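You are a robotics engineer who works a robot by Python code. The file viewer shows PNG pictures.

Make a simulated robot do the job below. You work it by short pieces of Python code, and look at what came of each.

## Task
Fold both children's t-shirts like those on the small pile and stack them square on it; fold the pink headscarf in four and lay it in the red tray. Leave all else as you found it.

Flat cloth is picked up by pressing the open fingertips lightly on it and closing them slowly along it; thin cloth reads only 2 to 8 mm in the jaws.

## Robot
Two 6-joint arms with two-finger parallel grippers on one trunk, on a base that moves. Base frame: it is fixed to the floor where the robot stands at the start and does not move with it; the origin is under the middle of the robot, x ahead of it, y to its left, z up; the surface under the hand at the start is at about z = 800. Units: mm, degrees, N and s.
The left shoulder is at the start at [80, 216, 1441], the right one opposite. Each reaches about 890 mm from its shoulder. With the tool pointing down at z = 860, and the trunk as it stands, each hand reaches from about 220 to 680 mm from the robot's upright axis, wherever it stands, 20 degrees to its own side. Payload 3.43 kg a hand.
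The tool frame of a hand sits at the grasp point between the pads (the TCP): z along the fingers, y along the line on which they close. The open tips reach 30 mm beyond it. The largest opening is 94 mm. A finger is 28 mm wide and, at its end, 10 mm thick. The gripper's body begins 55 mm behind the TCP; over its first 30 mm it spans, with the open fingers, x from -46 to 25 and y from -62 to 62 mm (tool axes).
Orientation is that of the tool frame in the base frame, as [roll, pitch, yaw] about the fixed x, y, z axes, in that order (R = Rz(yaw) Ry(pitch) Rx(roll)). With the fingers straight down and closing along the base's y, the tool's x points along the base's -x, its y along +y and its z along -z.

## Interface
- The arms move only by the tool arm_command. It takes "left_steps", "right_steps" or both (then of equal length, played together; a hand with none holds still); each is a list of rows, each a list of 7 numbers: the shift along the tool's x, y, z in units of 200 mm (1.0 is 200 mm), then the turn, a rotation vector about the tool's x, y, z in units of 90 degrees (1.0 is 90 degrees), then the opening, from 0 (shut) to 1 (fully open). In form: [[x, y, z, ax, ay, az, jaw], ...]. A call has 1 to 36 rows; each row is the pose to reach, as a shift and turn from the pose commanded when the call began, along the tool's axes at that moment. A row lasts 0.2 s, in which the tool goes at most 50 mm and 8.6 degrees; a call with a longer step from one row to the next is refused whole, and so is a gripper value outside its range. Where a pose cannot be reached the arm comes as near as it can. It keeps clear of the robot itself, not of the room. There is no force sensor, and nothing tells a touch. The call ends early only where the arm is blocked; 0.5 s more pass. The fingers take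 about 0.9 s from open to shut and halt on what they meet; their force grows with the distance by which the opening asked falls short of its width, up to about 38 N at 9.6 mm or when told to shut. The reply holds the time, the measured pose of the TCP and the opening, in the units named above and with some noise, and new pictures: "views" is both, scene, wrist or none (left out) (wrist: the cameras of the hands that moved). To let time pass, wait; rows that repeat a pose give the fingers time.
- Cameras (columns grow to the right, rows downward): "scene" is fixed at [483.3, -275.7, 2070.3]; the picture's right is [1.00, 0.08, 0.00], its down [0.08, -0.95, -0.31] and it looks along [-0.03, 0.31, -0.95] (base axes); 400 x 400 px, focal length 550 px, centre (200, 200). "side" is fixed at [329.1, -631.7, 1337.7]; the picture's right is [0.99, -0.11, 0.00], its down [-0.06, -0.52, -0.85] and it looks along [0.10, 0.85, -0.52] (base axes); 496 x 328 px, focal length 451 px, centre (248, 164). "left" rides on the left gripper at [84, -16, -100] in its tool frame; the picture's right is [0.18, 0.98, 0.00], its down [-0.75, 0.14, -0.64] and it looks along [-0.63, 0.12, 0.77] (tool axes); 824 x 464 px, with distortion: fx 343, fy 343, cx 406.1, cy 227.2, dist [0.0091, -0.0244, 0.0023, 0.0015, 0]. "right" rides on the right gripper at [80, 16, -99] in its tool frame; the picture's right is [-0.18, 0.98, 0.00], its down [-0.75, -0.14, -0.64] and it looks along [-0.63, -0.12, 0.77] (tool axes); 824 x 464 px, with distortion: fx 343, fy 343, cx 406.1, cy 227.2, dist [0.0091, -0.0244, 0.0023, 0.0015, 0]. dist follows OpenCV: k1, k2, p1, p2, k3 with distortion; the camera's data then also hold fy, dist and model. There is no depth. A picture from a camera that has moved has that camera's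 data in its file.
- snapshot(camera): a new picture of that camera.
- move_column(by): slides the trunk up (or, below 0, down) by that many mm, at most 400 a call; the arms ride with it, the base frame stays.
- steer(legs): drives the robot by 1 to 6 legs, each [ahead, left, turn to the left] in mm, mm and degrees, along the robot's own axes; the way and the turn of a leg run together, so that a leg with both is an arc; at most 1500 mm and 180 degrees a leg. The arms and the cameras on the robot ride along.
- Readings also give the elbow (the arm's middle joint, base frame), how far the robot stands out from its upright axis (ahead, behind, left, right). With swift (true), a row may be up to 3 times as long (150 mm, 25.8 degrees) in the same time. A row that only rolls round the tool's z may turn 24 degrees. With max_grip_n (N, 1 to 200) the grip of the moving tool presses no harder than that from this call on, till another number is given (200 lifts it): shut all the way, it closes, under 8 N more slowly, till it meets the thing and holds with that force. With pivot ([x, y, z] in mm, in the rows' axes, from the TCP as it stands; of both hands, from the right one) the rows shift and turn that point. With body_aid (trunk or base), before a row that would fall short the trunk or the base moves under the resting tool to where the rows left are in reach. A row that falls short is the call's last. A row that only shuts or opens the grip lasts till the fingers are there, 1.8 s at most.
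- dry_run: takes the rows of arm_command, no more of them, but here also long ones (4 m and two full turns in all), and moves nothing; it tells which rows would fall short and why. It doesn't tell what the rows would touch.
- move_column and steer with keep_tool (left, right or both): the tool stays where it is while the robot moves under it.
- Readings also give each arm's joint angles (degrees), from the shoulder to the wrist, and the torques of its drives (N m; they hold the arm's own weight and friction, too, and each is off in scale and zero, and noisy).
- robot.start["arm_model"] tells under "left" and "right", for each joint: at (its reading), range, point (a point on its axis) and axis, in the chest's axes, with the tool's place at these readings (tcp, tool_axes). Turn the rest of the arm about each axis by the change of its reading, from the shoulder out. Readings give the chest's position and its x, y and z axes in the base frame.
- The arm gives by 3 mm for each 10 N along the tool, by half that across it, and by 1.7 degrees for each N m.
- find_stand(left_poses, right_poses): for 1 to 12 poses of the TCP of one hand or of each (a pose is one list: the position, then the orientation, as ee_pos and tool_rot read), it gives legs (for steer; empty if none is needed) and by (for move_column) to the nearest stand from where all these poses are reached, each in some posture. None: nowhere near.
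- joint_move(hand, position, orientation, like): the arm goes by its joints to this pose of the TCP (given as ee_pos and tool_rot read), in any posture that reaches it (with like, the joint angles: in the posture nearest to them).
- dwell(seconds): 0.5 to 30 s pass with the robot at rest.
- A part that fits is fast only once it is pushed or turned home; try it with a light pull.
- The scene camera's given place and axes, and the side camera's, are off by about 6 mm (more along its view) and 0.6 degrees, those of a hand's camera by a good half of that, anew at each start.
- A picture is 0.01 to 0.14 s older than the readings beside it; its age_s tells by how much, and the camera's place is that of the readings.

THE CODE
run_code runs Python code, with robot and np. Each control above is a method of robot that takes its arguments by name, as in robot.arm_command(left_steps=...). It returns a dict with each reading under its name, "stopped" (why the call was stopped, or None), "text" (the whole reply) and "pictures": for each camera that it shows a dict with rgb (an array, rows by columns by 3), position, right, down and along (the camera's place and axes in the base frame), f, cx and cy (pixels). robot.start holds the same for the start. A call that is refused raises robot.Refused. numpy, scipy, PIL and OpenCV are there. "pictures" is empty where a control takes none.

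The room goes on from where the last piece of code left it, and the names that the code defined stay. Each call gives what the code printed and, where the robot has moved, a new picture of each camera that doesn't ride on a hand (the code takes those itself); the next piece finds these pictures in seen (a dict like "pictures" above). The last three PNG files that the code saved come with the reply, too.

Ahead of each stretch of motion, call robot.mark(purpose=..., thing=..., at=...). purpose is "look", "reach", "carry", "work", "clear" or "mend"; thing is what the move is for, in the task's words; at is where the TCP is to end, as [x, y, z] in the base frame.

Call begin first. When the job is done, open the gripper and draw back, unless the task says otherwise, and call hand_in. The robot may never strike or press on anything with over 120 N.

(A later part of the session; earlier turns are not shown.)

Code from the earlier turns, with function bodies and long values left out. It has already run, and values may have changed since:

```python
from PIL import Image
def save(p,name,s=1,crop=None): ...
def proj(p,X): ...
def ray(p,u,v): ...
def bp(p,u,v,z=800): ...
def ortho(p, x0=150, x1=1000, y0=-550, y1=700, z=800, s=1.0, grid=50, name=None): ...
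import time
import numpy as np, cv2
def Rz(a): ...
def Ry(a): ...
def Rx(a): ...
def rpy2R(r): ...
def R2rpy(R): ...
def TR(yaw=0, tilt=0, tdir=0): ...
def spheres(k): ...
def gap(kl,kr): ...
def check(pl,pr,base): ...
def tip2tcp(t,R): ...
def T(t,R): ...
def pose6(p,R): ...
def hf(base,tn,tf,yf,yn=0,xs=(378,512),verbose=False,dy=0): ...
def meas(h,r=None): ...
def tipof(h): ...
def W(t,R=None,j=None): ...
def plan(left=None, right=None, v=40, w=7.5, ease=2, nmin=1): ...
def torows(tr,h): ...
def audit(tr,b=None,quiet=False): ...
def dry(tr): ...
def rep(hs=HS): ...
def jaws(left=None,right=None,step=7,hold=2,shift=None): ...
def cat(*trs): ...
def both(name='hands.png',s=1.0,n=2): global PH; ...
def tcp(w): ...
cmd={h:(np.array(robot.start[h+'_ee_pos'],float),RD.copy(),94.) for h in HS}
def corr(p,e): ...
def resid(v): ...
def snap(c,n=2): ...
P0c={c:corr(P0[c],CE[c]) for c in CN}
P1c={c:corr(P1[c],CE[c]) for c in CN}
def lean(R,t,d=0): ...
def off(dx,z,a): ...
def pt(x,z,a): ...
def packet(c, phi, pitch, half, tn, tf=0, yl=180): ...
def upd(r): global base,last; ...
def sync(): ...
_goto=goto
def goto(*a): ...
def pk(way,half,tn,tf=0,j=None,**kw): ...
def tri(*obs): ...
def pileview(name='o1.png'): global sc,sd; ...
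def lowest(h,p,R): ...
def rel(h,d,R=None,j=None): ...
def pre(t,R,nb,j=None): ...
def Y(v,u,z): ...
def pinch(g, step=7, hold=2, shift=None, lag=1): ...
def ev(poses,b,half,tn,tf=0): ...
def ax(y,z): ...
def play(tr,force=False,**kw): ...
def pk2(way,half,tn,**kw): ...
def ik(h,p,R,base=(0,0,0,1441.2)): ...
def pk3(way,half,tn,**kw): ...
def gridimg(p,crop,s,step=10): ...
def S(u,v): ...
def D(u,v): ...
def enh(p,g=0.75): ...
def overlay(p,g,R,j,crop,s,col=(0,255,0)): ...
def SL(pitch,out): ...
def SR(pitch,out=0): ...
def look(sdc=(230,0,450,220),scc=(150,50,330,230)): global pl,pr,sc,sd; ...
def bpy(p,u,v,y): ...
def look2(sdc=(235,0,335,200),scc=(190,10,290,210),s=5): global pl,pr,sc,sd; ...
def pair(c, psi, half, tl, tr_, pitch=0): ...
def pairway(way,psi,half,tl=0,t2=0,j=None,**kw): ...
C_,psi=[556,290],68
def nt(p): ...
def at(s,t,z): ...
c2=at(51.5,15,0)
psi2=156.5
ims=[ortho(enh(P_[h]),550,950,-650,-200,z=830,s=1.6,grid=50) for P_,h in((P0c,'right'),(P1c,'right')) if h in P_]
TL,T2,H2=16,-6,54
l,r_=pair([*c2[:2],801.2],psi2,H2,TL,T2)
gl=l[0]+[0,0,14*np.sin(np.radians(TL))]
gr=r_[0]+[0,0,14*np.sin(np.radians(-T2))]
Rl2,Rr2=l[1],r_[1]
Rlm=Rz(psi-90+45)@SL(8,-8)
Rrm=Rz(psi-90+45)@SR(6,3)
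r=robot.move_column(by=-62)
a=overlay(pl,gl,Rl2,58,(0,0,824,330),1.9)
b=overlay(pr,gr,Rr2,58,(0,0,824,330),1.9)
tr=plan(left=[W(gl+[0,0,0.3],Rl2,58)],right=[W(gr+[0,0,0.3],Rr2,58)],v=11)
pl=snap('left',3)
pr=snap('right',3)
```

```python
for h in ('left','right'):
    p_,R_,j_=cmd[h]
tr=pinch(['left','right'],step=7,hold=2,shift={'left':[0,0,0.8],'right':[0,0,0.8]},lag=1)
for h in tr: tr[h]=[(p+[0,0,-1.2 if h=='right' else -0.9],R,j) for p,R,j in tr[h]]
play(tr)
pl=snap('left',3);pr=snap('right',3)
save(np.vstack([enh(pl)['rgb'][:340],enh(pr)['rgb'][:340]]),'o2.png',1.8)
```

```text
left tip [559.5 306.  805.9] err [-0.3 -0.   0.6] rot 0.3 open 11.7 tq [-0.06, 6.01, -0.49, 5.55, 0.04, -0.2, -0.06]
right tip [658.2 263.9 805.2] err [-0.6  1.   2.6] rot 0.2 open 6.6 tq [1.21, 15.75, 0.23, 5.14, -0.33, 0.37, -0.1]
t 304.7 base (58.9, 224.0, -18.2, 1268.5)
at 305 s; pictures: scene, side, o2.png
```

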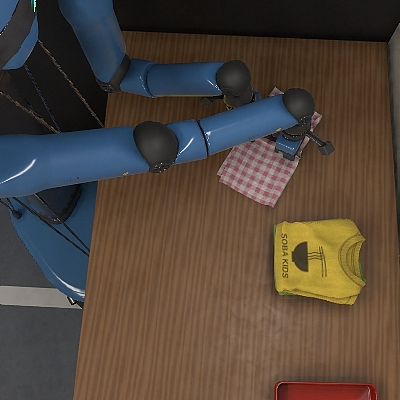

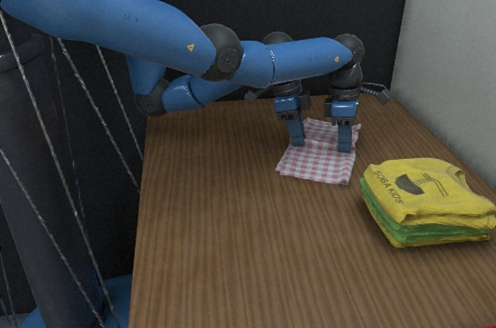

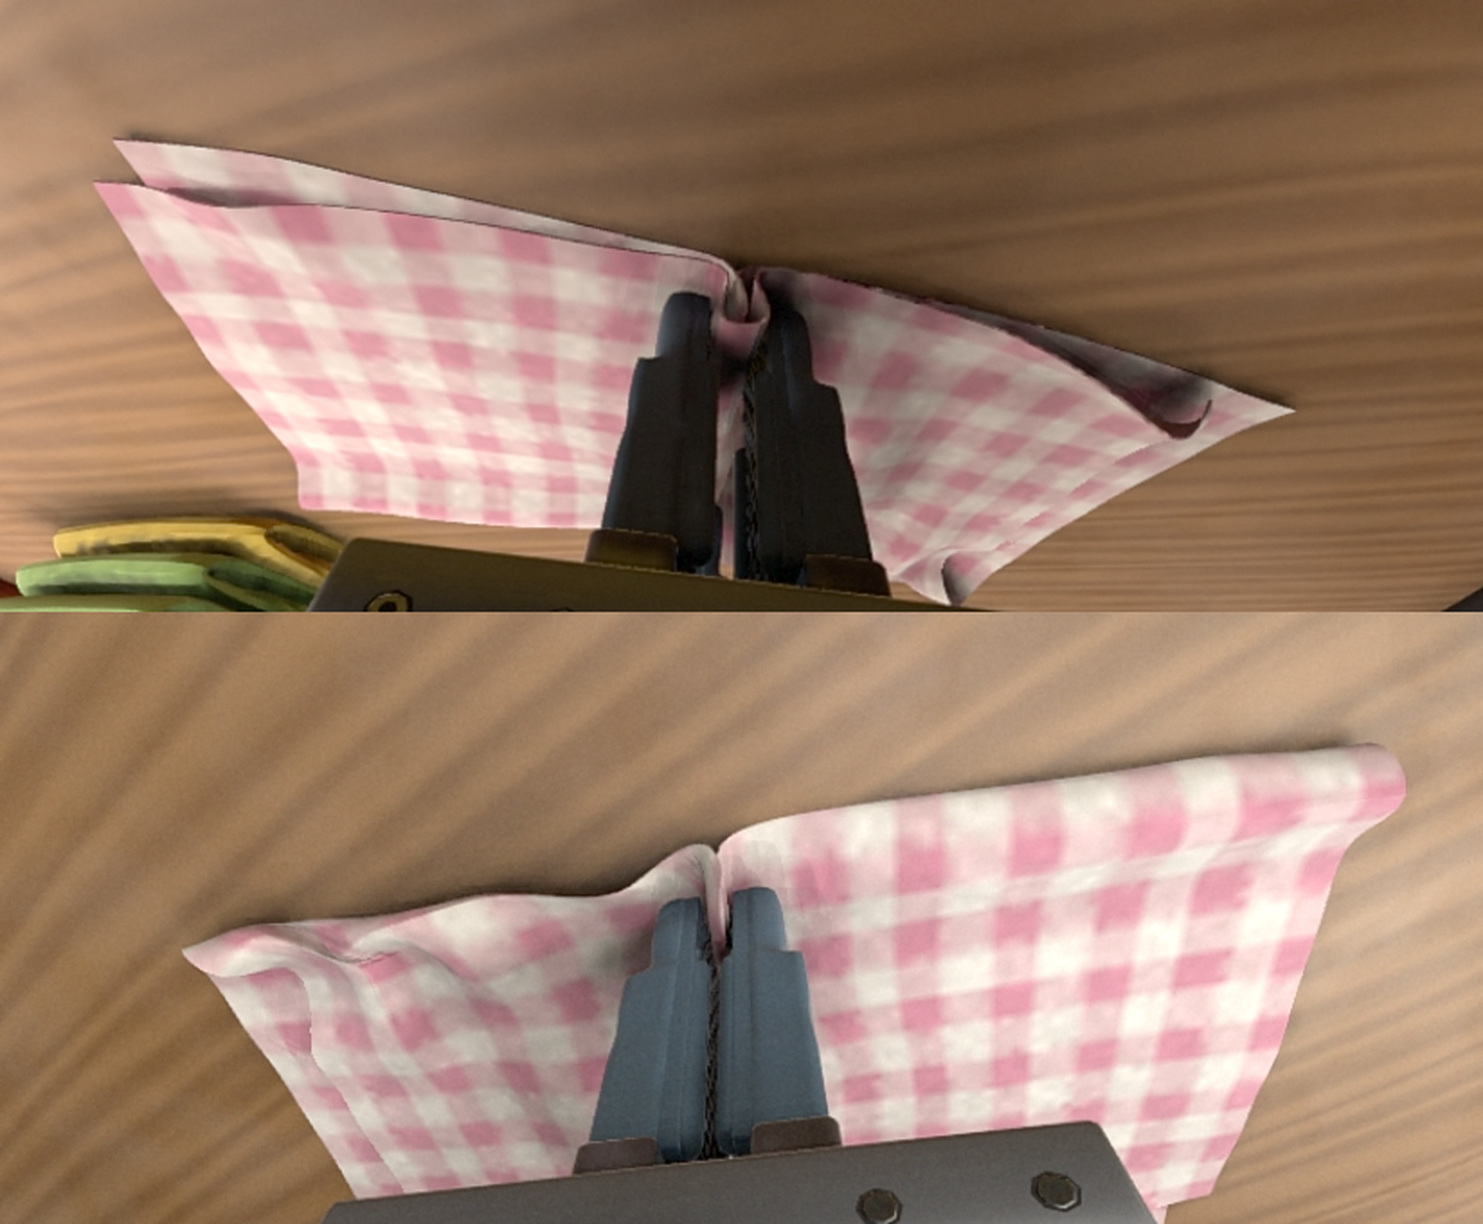

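```python
def pw2(way,half=54,**kw):
    L=[];R=[]
    for c,ps,pi,tl,t2 in way:
        l,r_=pair(c,ps,half,tl,t2,pi)
        Qp=Rz(ps-90)@Ry(-pi)
        up=-(l[1][:,2]+r_[1][:,2]);up/=np.linalg.norm(up)
        L.append(W(l[0]+up*14*abs(np.sin(np.radians(tl))),l[1]));R.append(W(r_[0]+up*14*abs(np.sin(np.radians(t2))),r_[1]))
    return plan(left=L,right=R,**kw)
for w in ([([606,280,850],154,6,16,-8),([596,262,915],142,22,16,-8),([585,215,985],120,40,14,-5),([575,120,1035],90,54,12,0)],
          [([604,278,850],152,8,16,-8),([592,250,915],136,26,14,-6),([580,195,985],114,44,12,-2),([580,110,1035],88,55,10,2)]):
    tr=pw2(w,v=36);audit(tr);dry(tr)
    print([tuple(np.round(check(a[:2],b[:2],base)).astype(int).tolist()) for a,b in zip(tr['left'],tr['right'])])
```

```text
rows 15 margins L,R,gap [-3.  5. 23.] at [5 0 2]
left hand would fall short: row 4, 5, 6, 7, 8 (row 4: joint 5 at its end (1 is at the shoulder); short by 13.0 mm and 3.0 degrees; the last pose is in reach with the trunk moved by 200.0 mm; with body_aid the robot looks for a place from which the rows are in reach)
[(9, 5, 26), (5, 14, 25), (0, 17, 23), (-2, 17, 23), (-3, 16, 24), (-3, 15, 23), (-3, 15, 23), (-2, 16, 23), (0, 16, 24), (1, 17, 26), (1, 18, 27), (0, 19, 28), (1, 17, 28), (1, 14, 29), (1, 13, 30)]
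rows 14 margins L,R,gap [-1.  6. 22.] at [4 0 3]
left hand would fall short: row 5, 6 (row 5: joint 5 at its end (1 is at the shoulder); short by 12.0 mm and 4.0 degrees; the last pose is in reach with the trunk moved by -50.0 mm; with body_aid the robot looks for a place from which the rows are in reach)
[(9, 6, 26), (5, 16, 25), (1, 17, 23), (-1, 17, 22), (-1, 17, 23), (-1, 17, 23), (0, 17, 24), (2, 18, 24), (4, 20, 25), (3, 21, 27), (2, 20, 28), (3, 16, 29), (3, 14, 29), (4, 13, 29)]
at 305 s; pictures: scene, side
```

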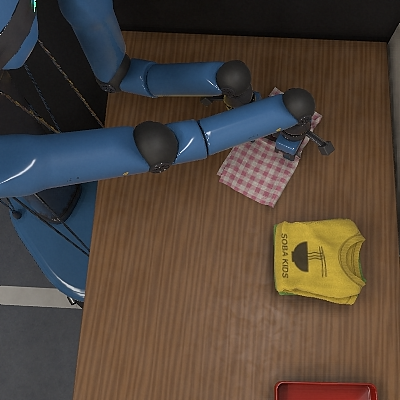

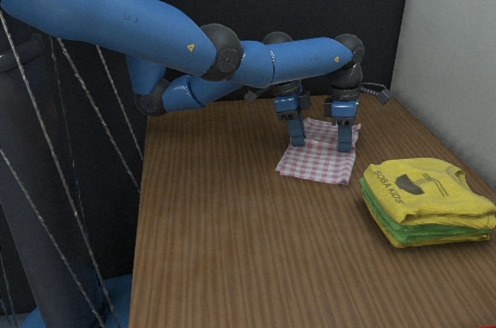

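```python
for w in ([([606,278,848],147,10,16,-8),([598,250,912],126,30,15,-6),([590,195,985],106,48,12,-2),([585,115,1035],88,58,10,2)],
          [([606,278,848],145,12,16,-8),([600,250,912],122,33,15,-6),([592,195,985],102,50,12,-2),([585,115,1030],88,58,10,2)]):
    tr=pw2(w,v=36);audit(tr);d_=dry(tr)
    print([tuple(np.round(check(a[:2],b[:2],base)).astype(int).tolist()) for a,b in zip(tr['left'],tr['right'])])
    print([np.round(ik(h,*tr[h][-1][:2],base)['E']) for h in tr],min(ik('left',*x[:2],base)['E'][2] for x in tr['left']))
    if 'every row' in d_['text']: break
```

```text
rows 14 margins L,R,gap [ 2.  6. 23.] at [10  0  3]
every row is in reach
[(9, 6, 26), (7, 16, 24), (5, 17, 24), (4, 18, 23), (5, 19, 23), (6, 20, 24), (7, 21, 25), (5, 22, 26), (4, 23, 26), (3, 24, 26), (2, 22, 28), (2, 18, 29), (3, 15, 29), (4, 14, 29)]
[array([247., 359., 910.]), array([174.,  17., 921.])] 904.7428188308994
at 305 s; pictures: scene, side
```

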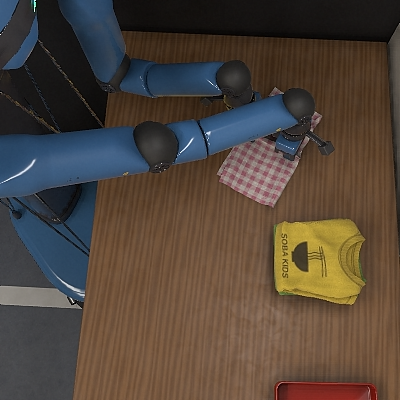

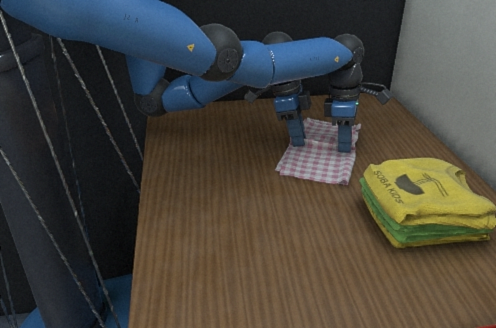

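```python
robot.mark(purpose='work',thing='pink headscarf',at=[560,115,1052])
play(tr)
time.sleep(1)
sd=snap('side',1);sc=snap('scene',1);pl=snap('left',1);pr=snap('right',1)
a=gridimg(enh(sd),(280,40,400,180),7,10);b=gridimg(enh(sc),(220,130,340,270),7,10)
n=min(len(a),len(b));Image.fromarray(np.hstack([a[:n],b[:n]])).save('o1.png')
save(np.vstack([enh(pl)['rgb'],enh(pr)['rgb']]),'o2.png',1.5)
print(last['left_elbow'],last['right_elbow'])
```

```text
left tip [ 585.2  169.4 1036.1] err [ 0.3  0.  -0.1] rot 0.3 open 11.4 tq [0.27, 9.17, -0.57, 5.3, -0.61, 0.82, -0.04]
right tip [ 582.1   61.2 1034.9] err [-0.5  0.1 -0.1] rot 0.4 open 2.7 tq [0.1, 8.56, -0.16, 4.89, -0.45, 1.18, -0.12]
t 308.0 base (59.5, 223.9, -18.2, 1268.4)
[248.0, 358.0, 910.0] [176.0, 17.0, 921.0]
at 309 s; pictures: scene, side, o1.png, o2.png
```

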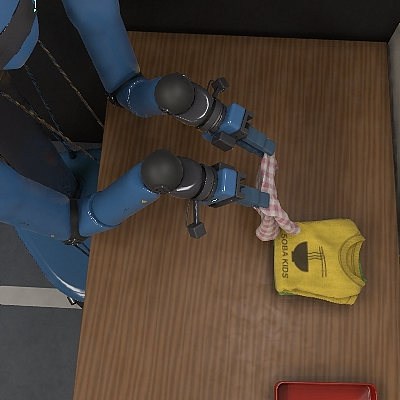

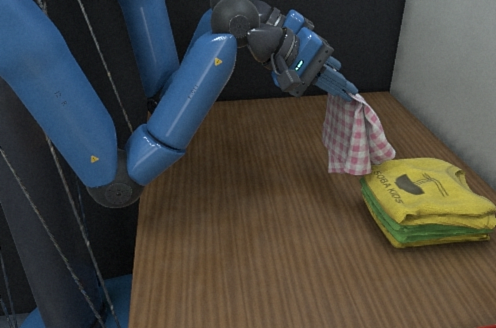

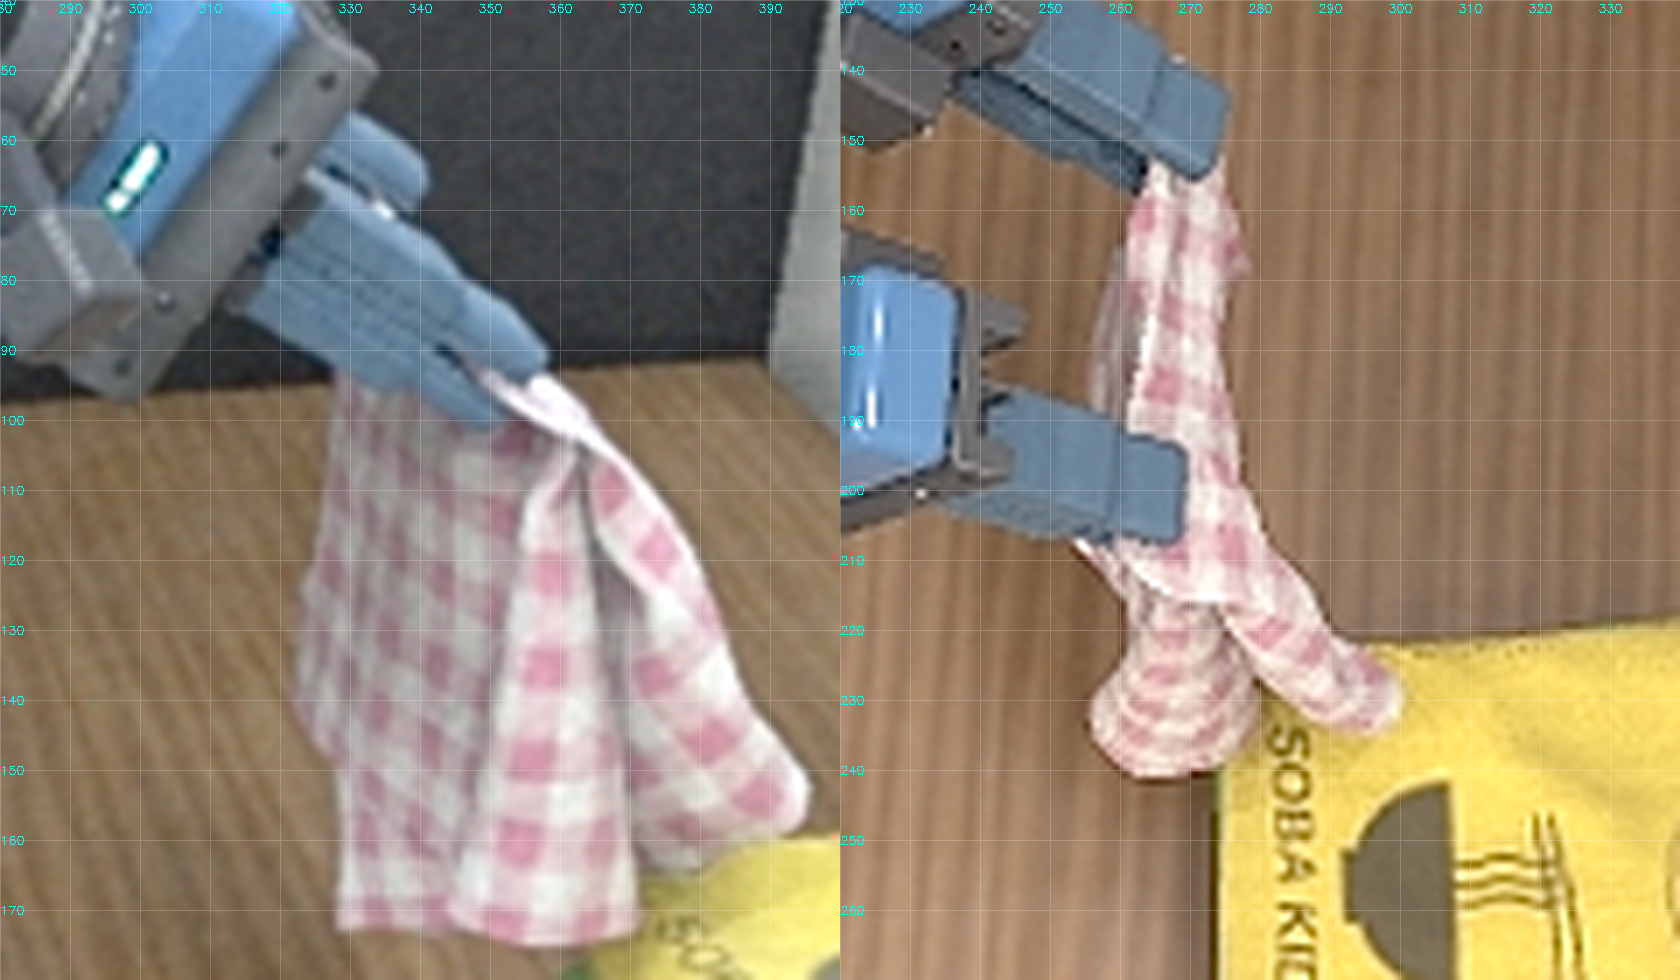

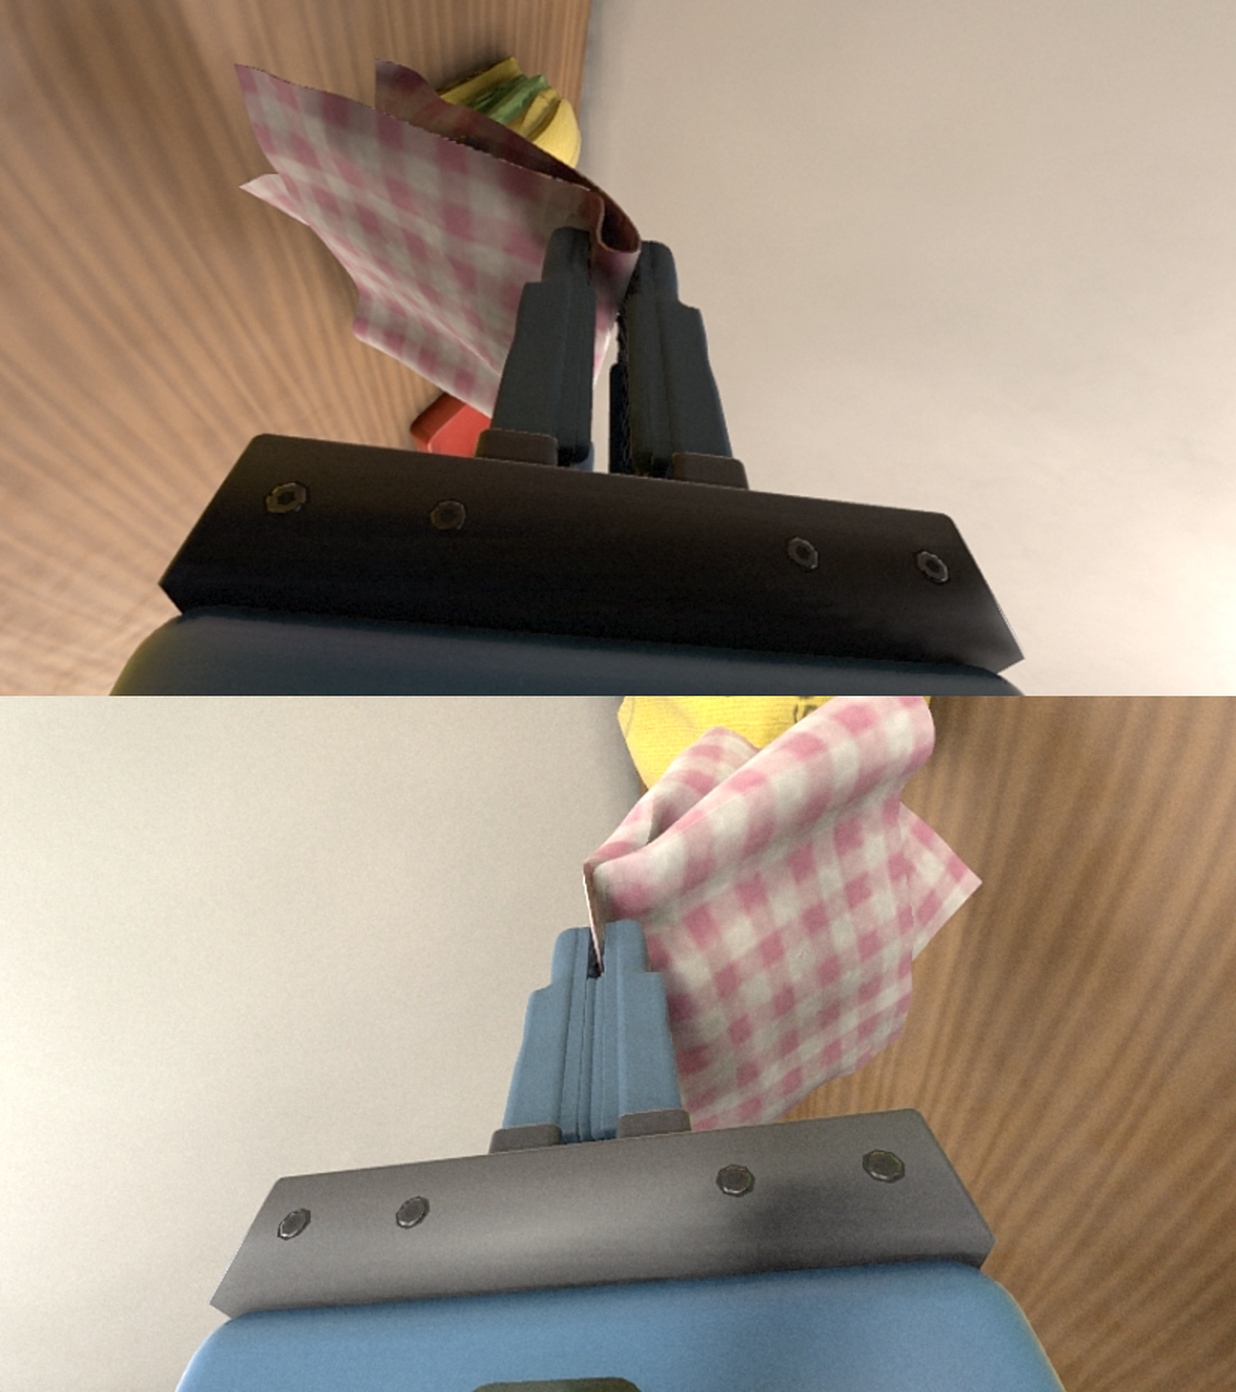

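```python
sd=snap('side',2);sc=snap('scene',2);pl=snap('left',2);pr=snap('right',2)
Image.fromarray(np.hstack([gridimg(enh(pl,0.7),(140,20,440,300),3.2,20),gridimg(enh(pr),(380,0,680,280),3.2,20)])).save('o2.png')
a=gridimg(enh(sd),(310,80,410,185),9,10);b=gridimg(enh(sc),(235,145,315,250),9,10)
Image.fromarray(np.hstack([a,b])).save('o1.png')
```

```text
at 309 s; pictures: o2.png, o1.png
```

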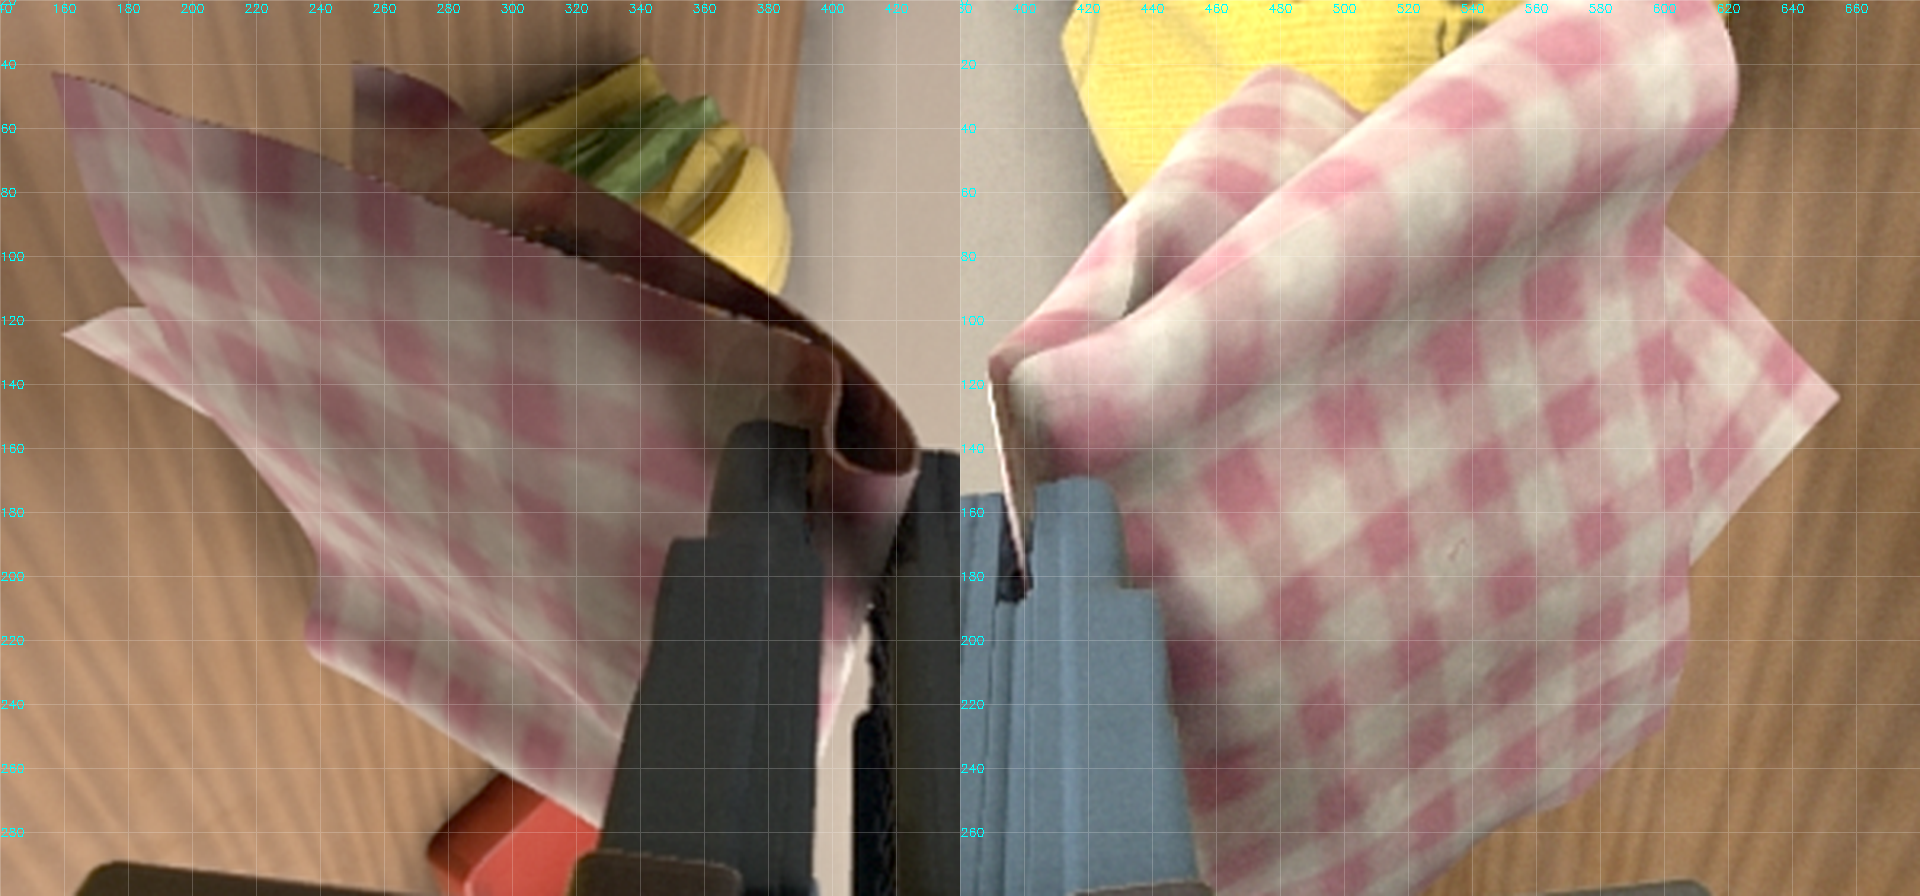

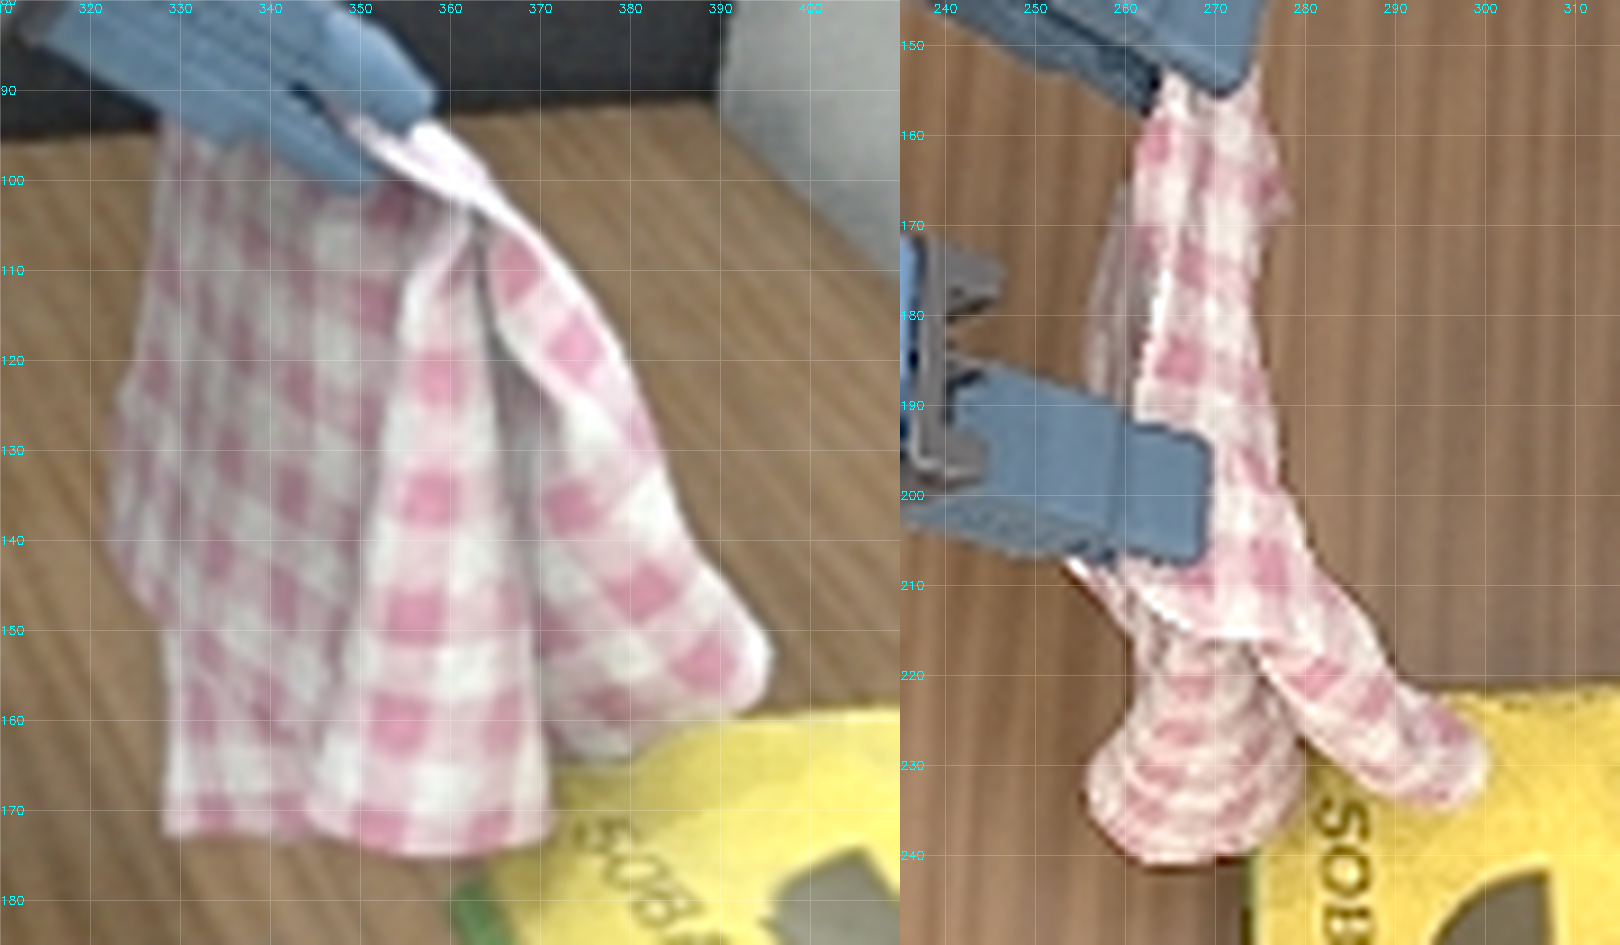

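```python
import inspect
sd=snap('side',3);sc=snap('scene',3);pl=snap('left',3);pr=snap('right',3)
save(enh(sd),'o1.png',4,crop=(240,40,440,240))
save(enh(pl),'o2.png',1.8)
save(enh(pr),'o3.png',1.8)
print(tipof('left'),tipof('right'),base)
print(pl['position'],pr['position'])
```

```text
[ 584.83509807  169.20836045 1036.28513503] [ 582.70352745   61.08138249 1035.25828412] (59.5, 223.9, -18.2, 1268.4)
[ 491.89305243  271.5605074  1082.87209808] [ 465.4084294   -19.0513689  1090.22253524]
at 309 s; pictures: o1.png, o2.png, o3.png
```

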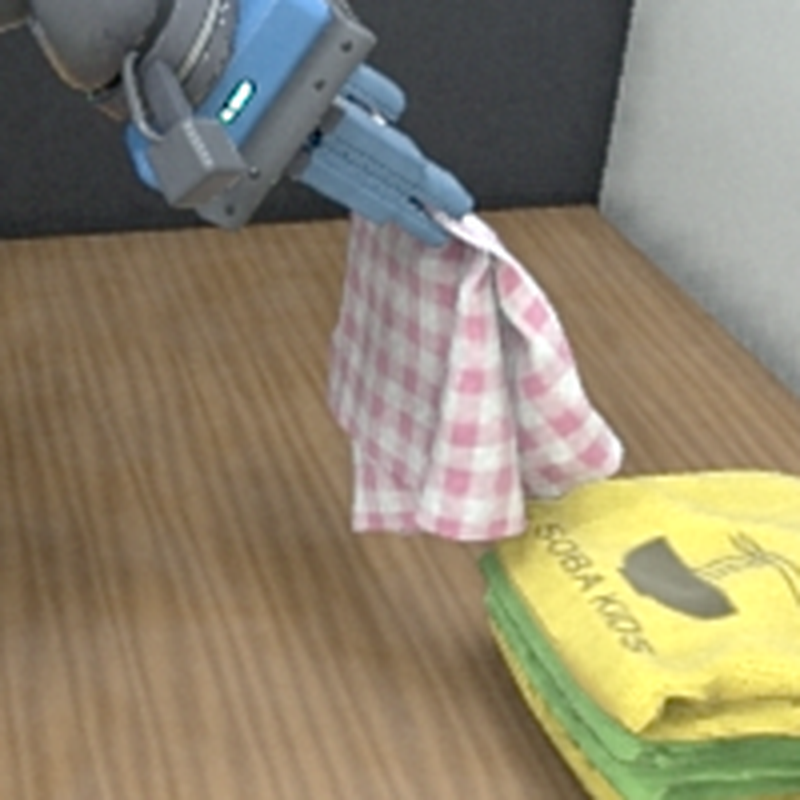

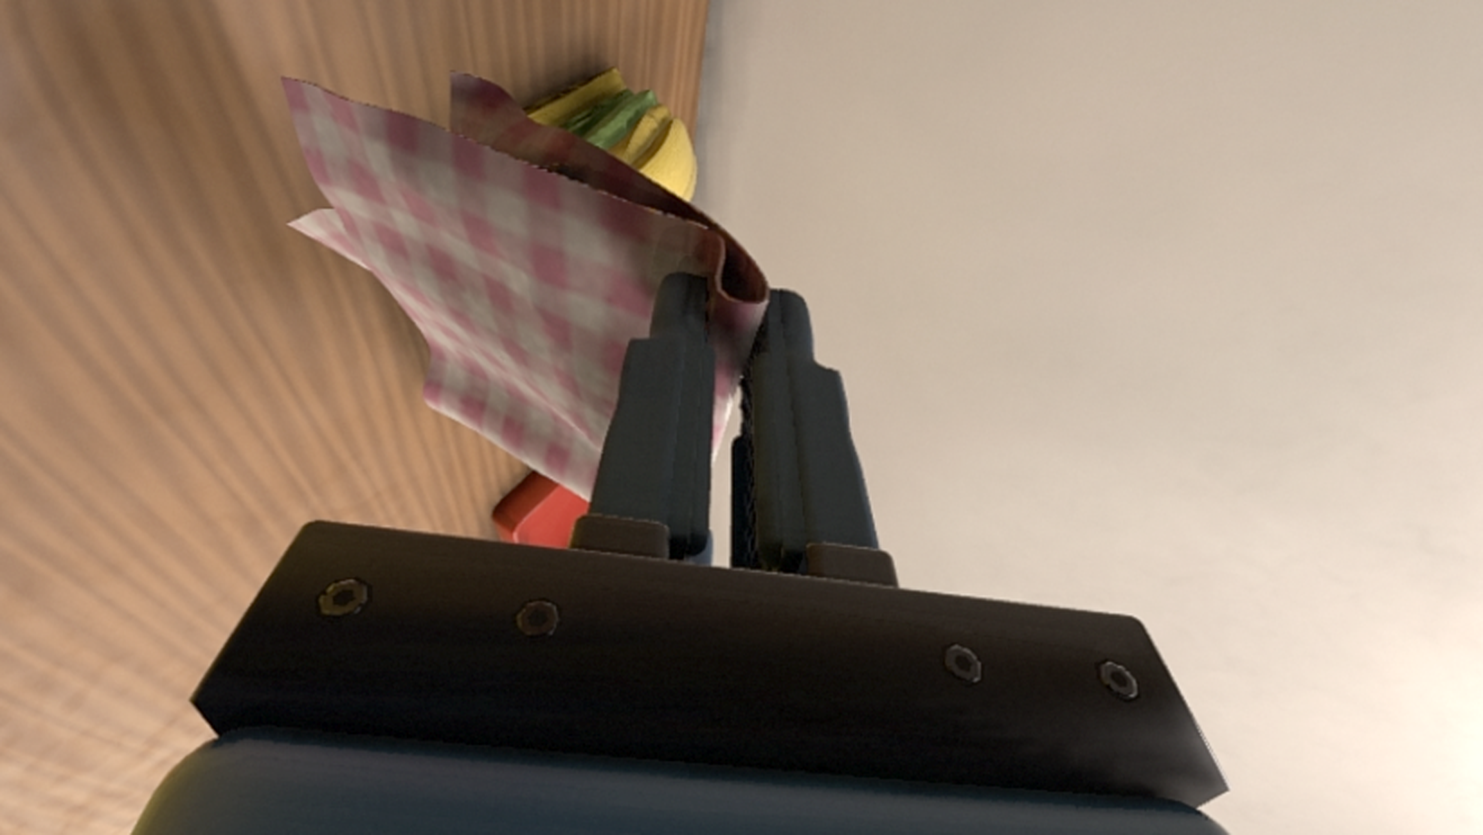

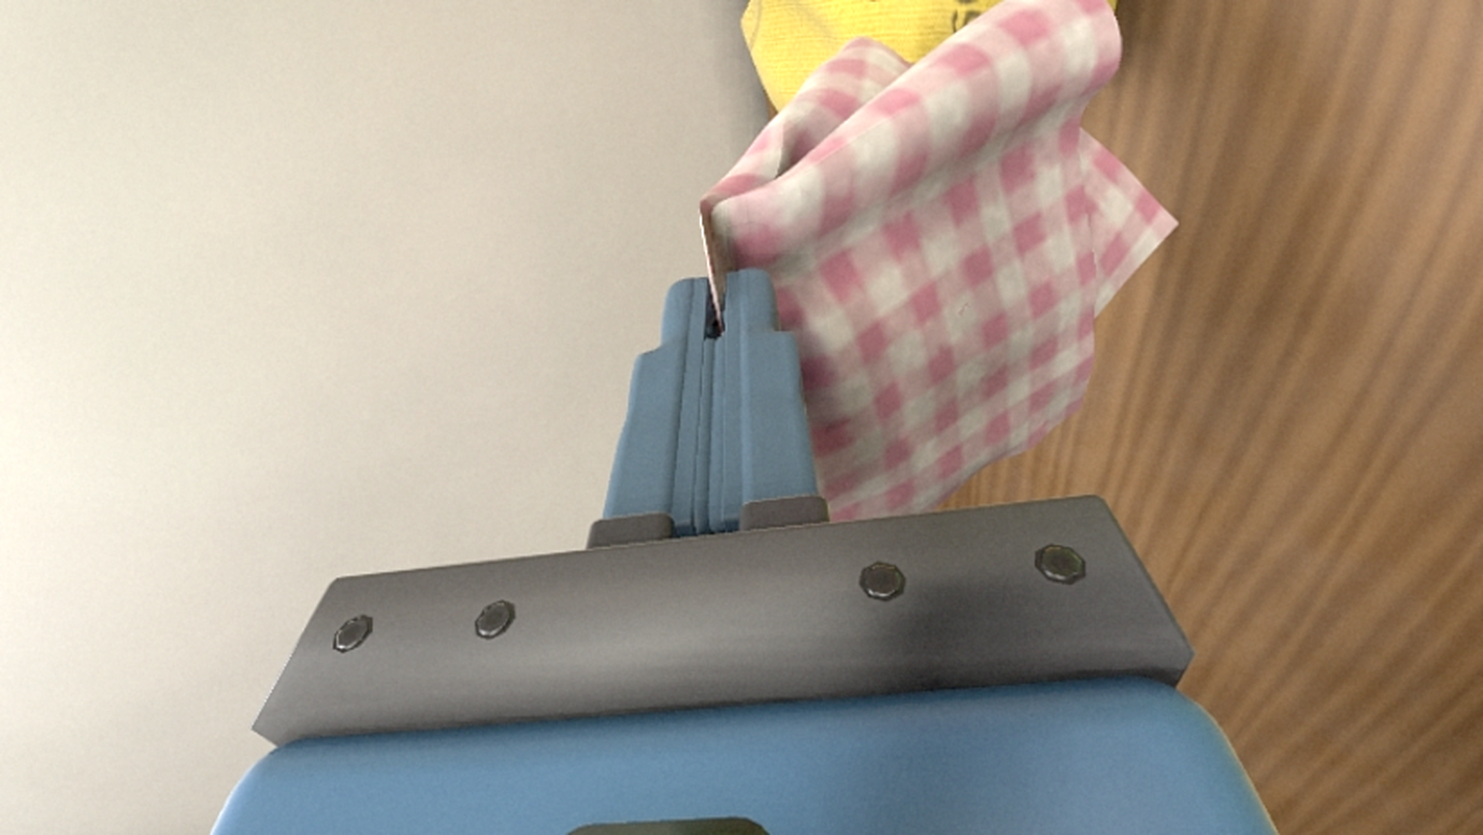

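```python
print('C',tri((pl,160,124.5),(pr,654,124)),tri((pl,160,124.5),(pr,654,124),(sd,328.5,172.5)), tri((pr,654,124),(sd,328.5,172.5)),tri((pl,160,124.5),(sd,328.5,172.5)))
for nm,(u,v) in {'A':(157,43),'B':(251,40),'n1':(185,116),'n2':(207,151),'n3':(239,195),'n4':(236,224)}.items():
    print(nm,[ (z,bp(pl,u,v,z).round()[:2].tolist(),proj(sd,bp(pl,u,v,z)).round().tolist(),proj(pr,bp(pl,u,v,z)).round().tolist()) for z in (860,880,900)])
save(enh(sc),'o1.png',7,crop=(180,50,300,170))
save(enh(sd,0.6),'o2.png',8,crop=(305,80,405,190))
save(enh(pl,0.55),'o3.png',4,crop=(140,20,450,300))
```

```text
C (array([575.4, 107.3, 851.2]), [1.5, 1.6]) (array([575. , 106.6, 847.8]), [4.7, 3.8, 1.8]) (array([576.5, 111.8, 842. ]), [3.2, 1.0]) (array([575. , 104.8, 846.8]), [4.7, 1.4])
A [(860, [590.0, 162.0], [330.0, 152.0], [610.0, 187.0]), (880, [581.0, 172.0], [326.0, 141.0], [601.0, 213.0]), (900, [572.0, 181.0], [321.0, 131.0], [593.0, 241.0])]
B [(860, [654.0, 146.0], [362.0, 154.0], [545.0, 145.0]), (880, [639.0, 157.0], [355.0, 143.0], [542.0, 171.0]), (900, [625.0, 168.0], [347.0, 133.0], [538.0, 198.0])]
n1 [(860, [590.0, 112.0], [337.0, 164.0], [621.0, 128.0]), (880, [582.0, 126.0], [332.0, 152.0], [611.0, 162.0]), (900, [573.0, 140.0], [326.0, 140.0], [601.0, 197.0])]
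n2 [(860, [597.0, 77.0], [345.0, 173.0], [622.0, 77.0]), (880, [587.0, 94.0], [339.0, 160.0], [612.0, 117.0]), (900, [578.0, 112.0], [333.0, 147.0], [601.0, 158.0])]
n3 [(860, [611.0, 16.0], [363.0, 191.0], [617.0, -34.0]), (880, [600.0, 39.0], [354.0, 175.0], [607.0, 20.0]), (900, [590.0, 62.0], [346.0, 160.0], [595.0, 75.0])]
n4 [(860, [599.0, -17.0], [362.0, 202.0], [646.0, -107.0]), (880, [590.0, 9.0], [354.0, 184.0], [635.0, -43.0]), (900, [580.0, 35.0], [346.0, 168.0], [620.0, 24.0])]
at 309 s; pictures: o1.png, o2.png, o3.png
```

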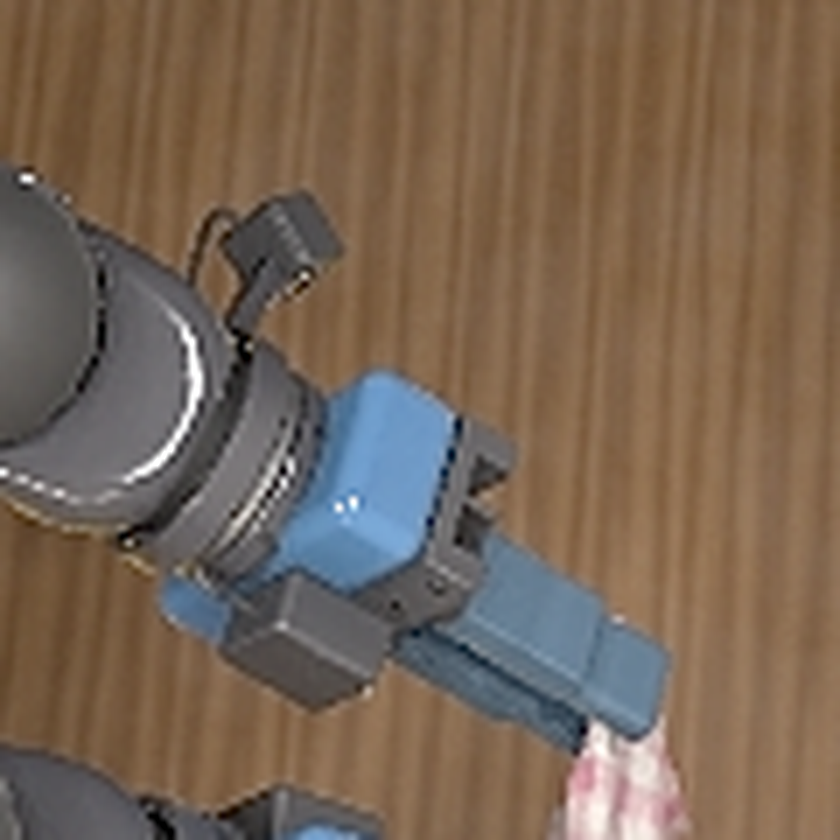

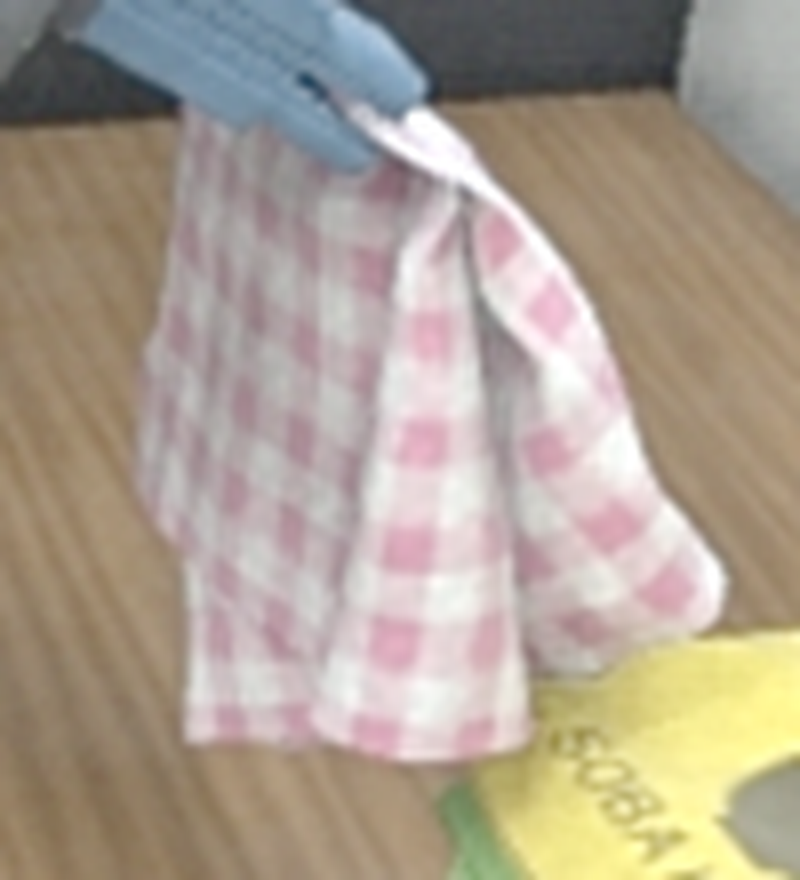

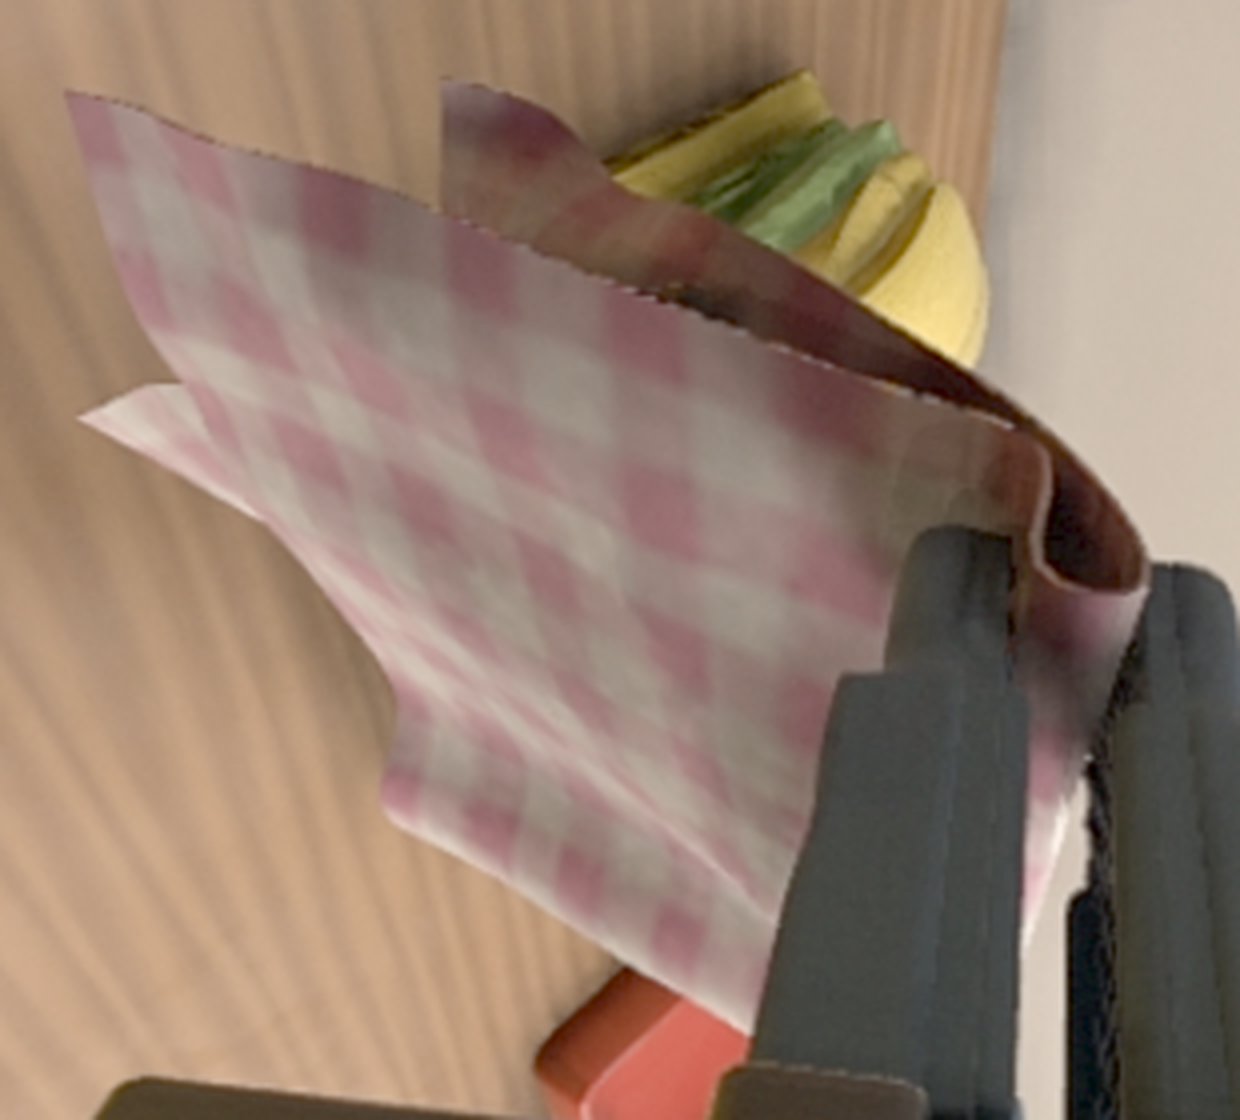

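```python
import os,time,glob
fs=sorted(glob.glob('*.png'),key=os.path.getmtime)
print(os.getcwd(),[(f,int(time.time()-os.path.getmtime(f))) for f in fs[-25:]])
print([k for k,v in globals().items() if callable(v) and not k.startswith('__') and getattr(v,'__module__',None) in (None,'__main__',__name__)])
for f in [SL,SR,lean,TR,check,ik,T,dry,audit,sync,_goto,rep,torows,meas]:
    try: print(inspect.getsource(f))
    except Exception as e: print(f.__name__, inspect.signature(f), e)
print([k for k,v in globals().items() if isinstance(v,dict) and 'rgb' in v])
print(last['text'][:1500])
```

```text
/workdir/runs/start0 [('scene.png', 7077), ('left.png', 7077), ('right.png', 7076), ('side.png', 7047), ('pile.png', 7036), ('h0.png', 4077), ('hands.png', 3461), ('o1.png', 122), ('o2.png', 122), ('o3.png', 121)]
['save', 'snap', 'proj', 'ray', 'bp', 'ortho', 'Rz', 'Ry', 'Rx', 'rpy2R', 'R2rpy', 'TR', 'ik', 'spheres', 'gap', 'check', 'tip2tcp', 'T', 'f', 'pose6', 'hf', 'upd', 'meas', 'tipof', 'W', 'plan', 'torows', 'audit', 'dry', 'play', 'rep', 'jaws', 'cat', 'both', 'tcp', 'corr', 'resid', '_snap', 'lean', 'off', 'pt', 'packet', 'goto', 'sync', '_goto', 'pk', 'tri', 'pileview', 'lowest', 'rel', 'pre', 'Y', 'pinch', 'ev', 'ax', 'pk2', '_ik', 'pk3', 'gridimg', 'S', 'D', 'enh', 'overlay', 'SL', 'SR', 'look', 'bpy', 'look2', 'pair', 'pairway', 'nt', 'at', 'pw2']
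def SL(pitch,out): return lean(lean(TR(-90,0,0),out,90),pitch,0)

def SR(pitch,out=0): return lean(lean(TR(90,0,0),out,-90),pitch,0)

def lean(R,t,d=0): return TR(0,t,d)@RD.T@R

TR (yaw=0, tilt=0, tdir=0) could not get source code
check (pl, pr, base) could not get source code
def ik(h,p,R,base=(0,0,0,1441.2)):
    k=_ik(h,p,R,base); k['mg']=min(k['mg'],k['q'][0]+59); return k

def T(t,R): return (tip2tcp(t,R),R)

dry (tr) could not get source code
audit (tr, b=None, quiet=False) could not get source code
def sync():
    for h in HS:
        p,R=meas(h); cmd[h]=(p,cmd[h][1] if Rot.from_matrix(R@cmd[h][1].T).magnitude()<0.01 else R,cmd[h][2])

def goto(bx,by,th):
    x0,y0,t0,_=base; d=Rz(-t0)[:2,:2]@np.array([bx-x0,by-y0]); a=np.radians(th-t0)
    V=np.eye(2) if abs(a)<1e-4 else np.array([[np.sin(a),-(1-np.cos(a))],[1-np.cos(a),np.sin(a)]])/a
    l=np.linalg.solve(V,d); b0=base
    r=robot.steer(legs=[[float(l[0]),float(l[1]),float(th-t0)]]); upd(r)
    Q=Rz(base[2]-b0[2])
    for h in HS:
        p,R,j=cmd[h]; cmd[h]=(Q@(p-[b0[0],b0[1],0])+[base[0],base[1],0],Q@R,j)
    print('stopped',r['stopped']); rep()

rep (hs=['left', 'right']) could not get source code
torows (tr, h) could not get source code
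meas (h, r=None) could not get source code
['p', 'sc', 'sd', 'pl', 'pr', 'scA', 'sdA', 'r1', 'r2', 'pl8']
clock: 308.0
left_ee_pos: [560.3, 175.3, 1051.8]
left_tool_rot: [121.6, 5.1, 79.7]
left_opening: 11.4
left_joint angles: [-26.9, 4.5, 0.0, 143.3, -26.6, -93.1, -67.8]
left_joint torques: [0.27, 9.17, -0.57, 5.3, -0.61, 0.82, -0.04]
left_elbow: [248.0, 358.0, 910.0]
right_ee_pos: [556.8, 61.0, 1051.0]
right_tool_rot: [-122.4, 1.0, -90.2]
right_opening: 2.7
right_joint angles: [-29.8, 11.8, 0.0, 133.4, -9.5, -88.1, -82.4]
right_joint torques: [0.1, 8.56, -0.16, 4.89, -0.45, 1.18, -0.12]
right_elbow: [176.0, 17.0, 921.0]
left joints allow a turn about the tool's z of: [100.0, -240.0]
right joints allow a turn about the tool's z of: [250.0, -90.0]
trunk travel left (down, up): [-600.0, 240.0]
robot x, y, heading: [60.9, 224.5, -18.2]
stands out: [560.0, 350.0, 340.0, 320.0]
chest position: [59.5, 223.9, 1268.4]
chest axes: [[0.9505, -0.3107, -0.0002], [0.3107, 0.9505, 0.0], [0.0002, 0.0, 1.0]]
at 309 s; pictures: none, as the robot has not moved
```

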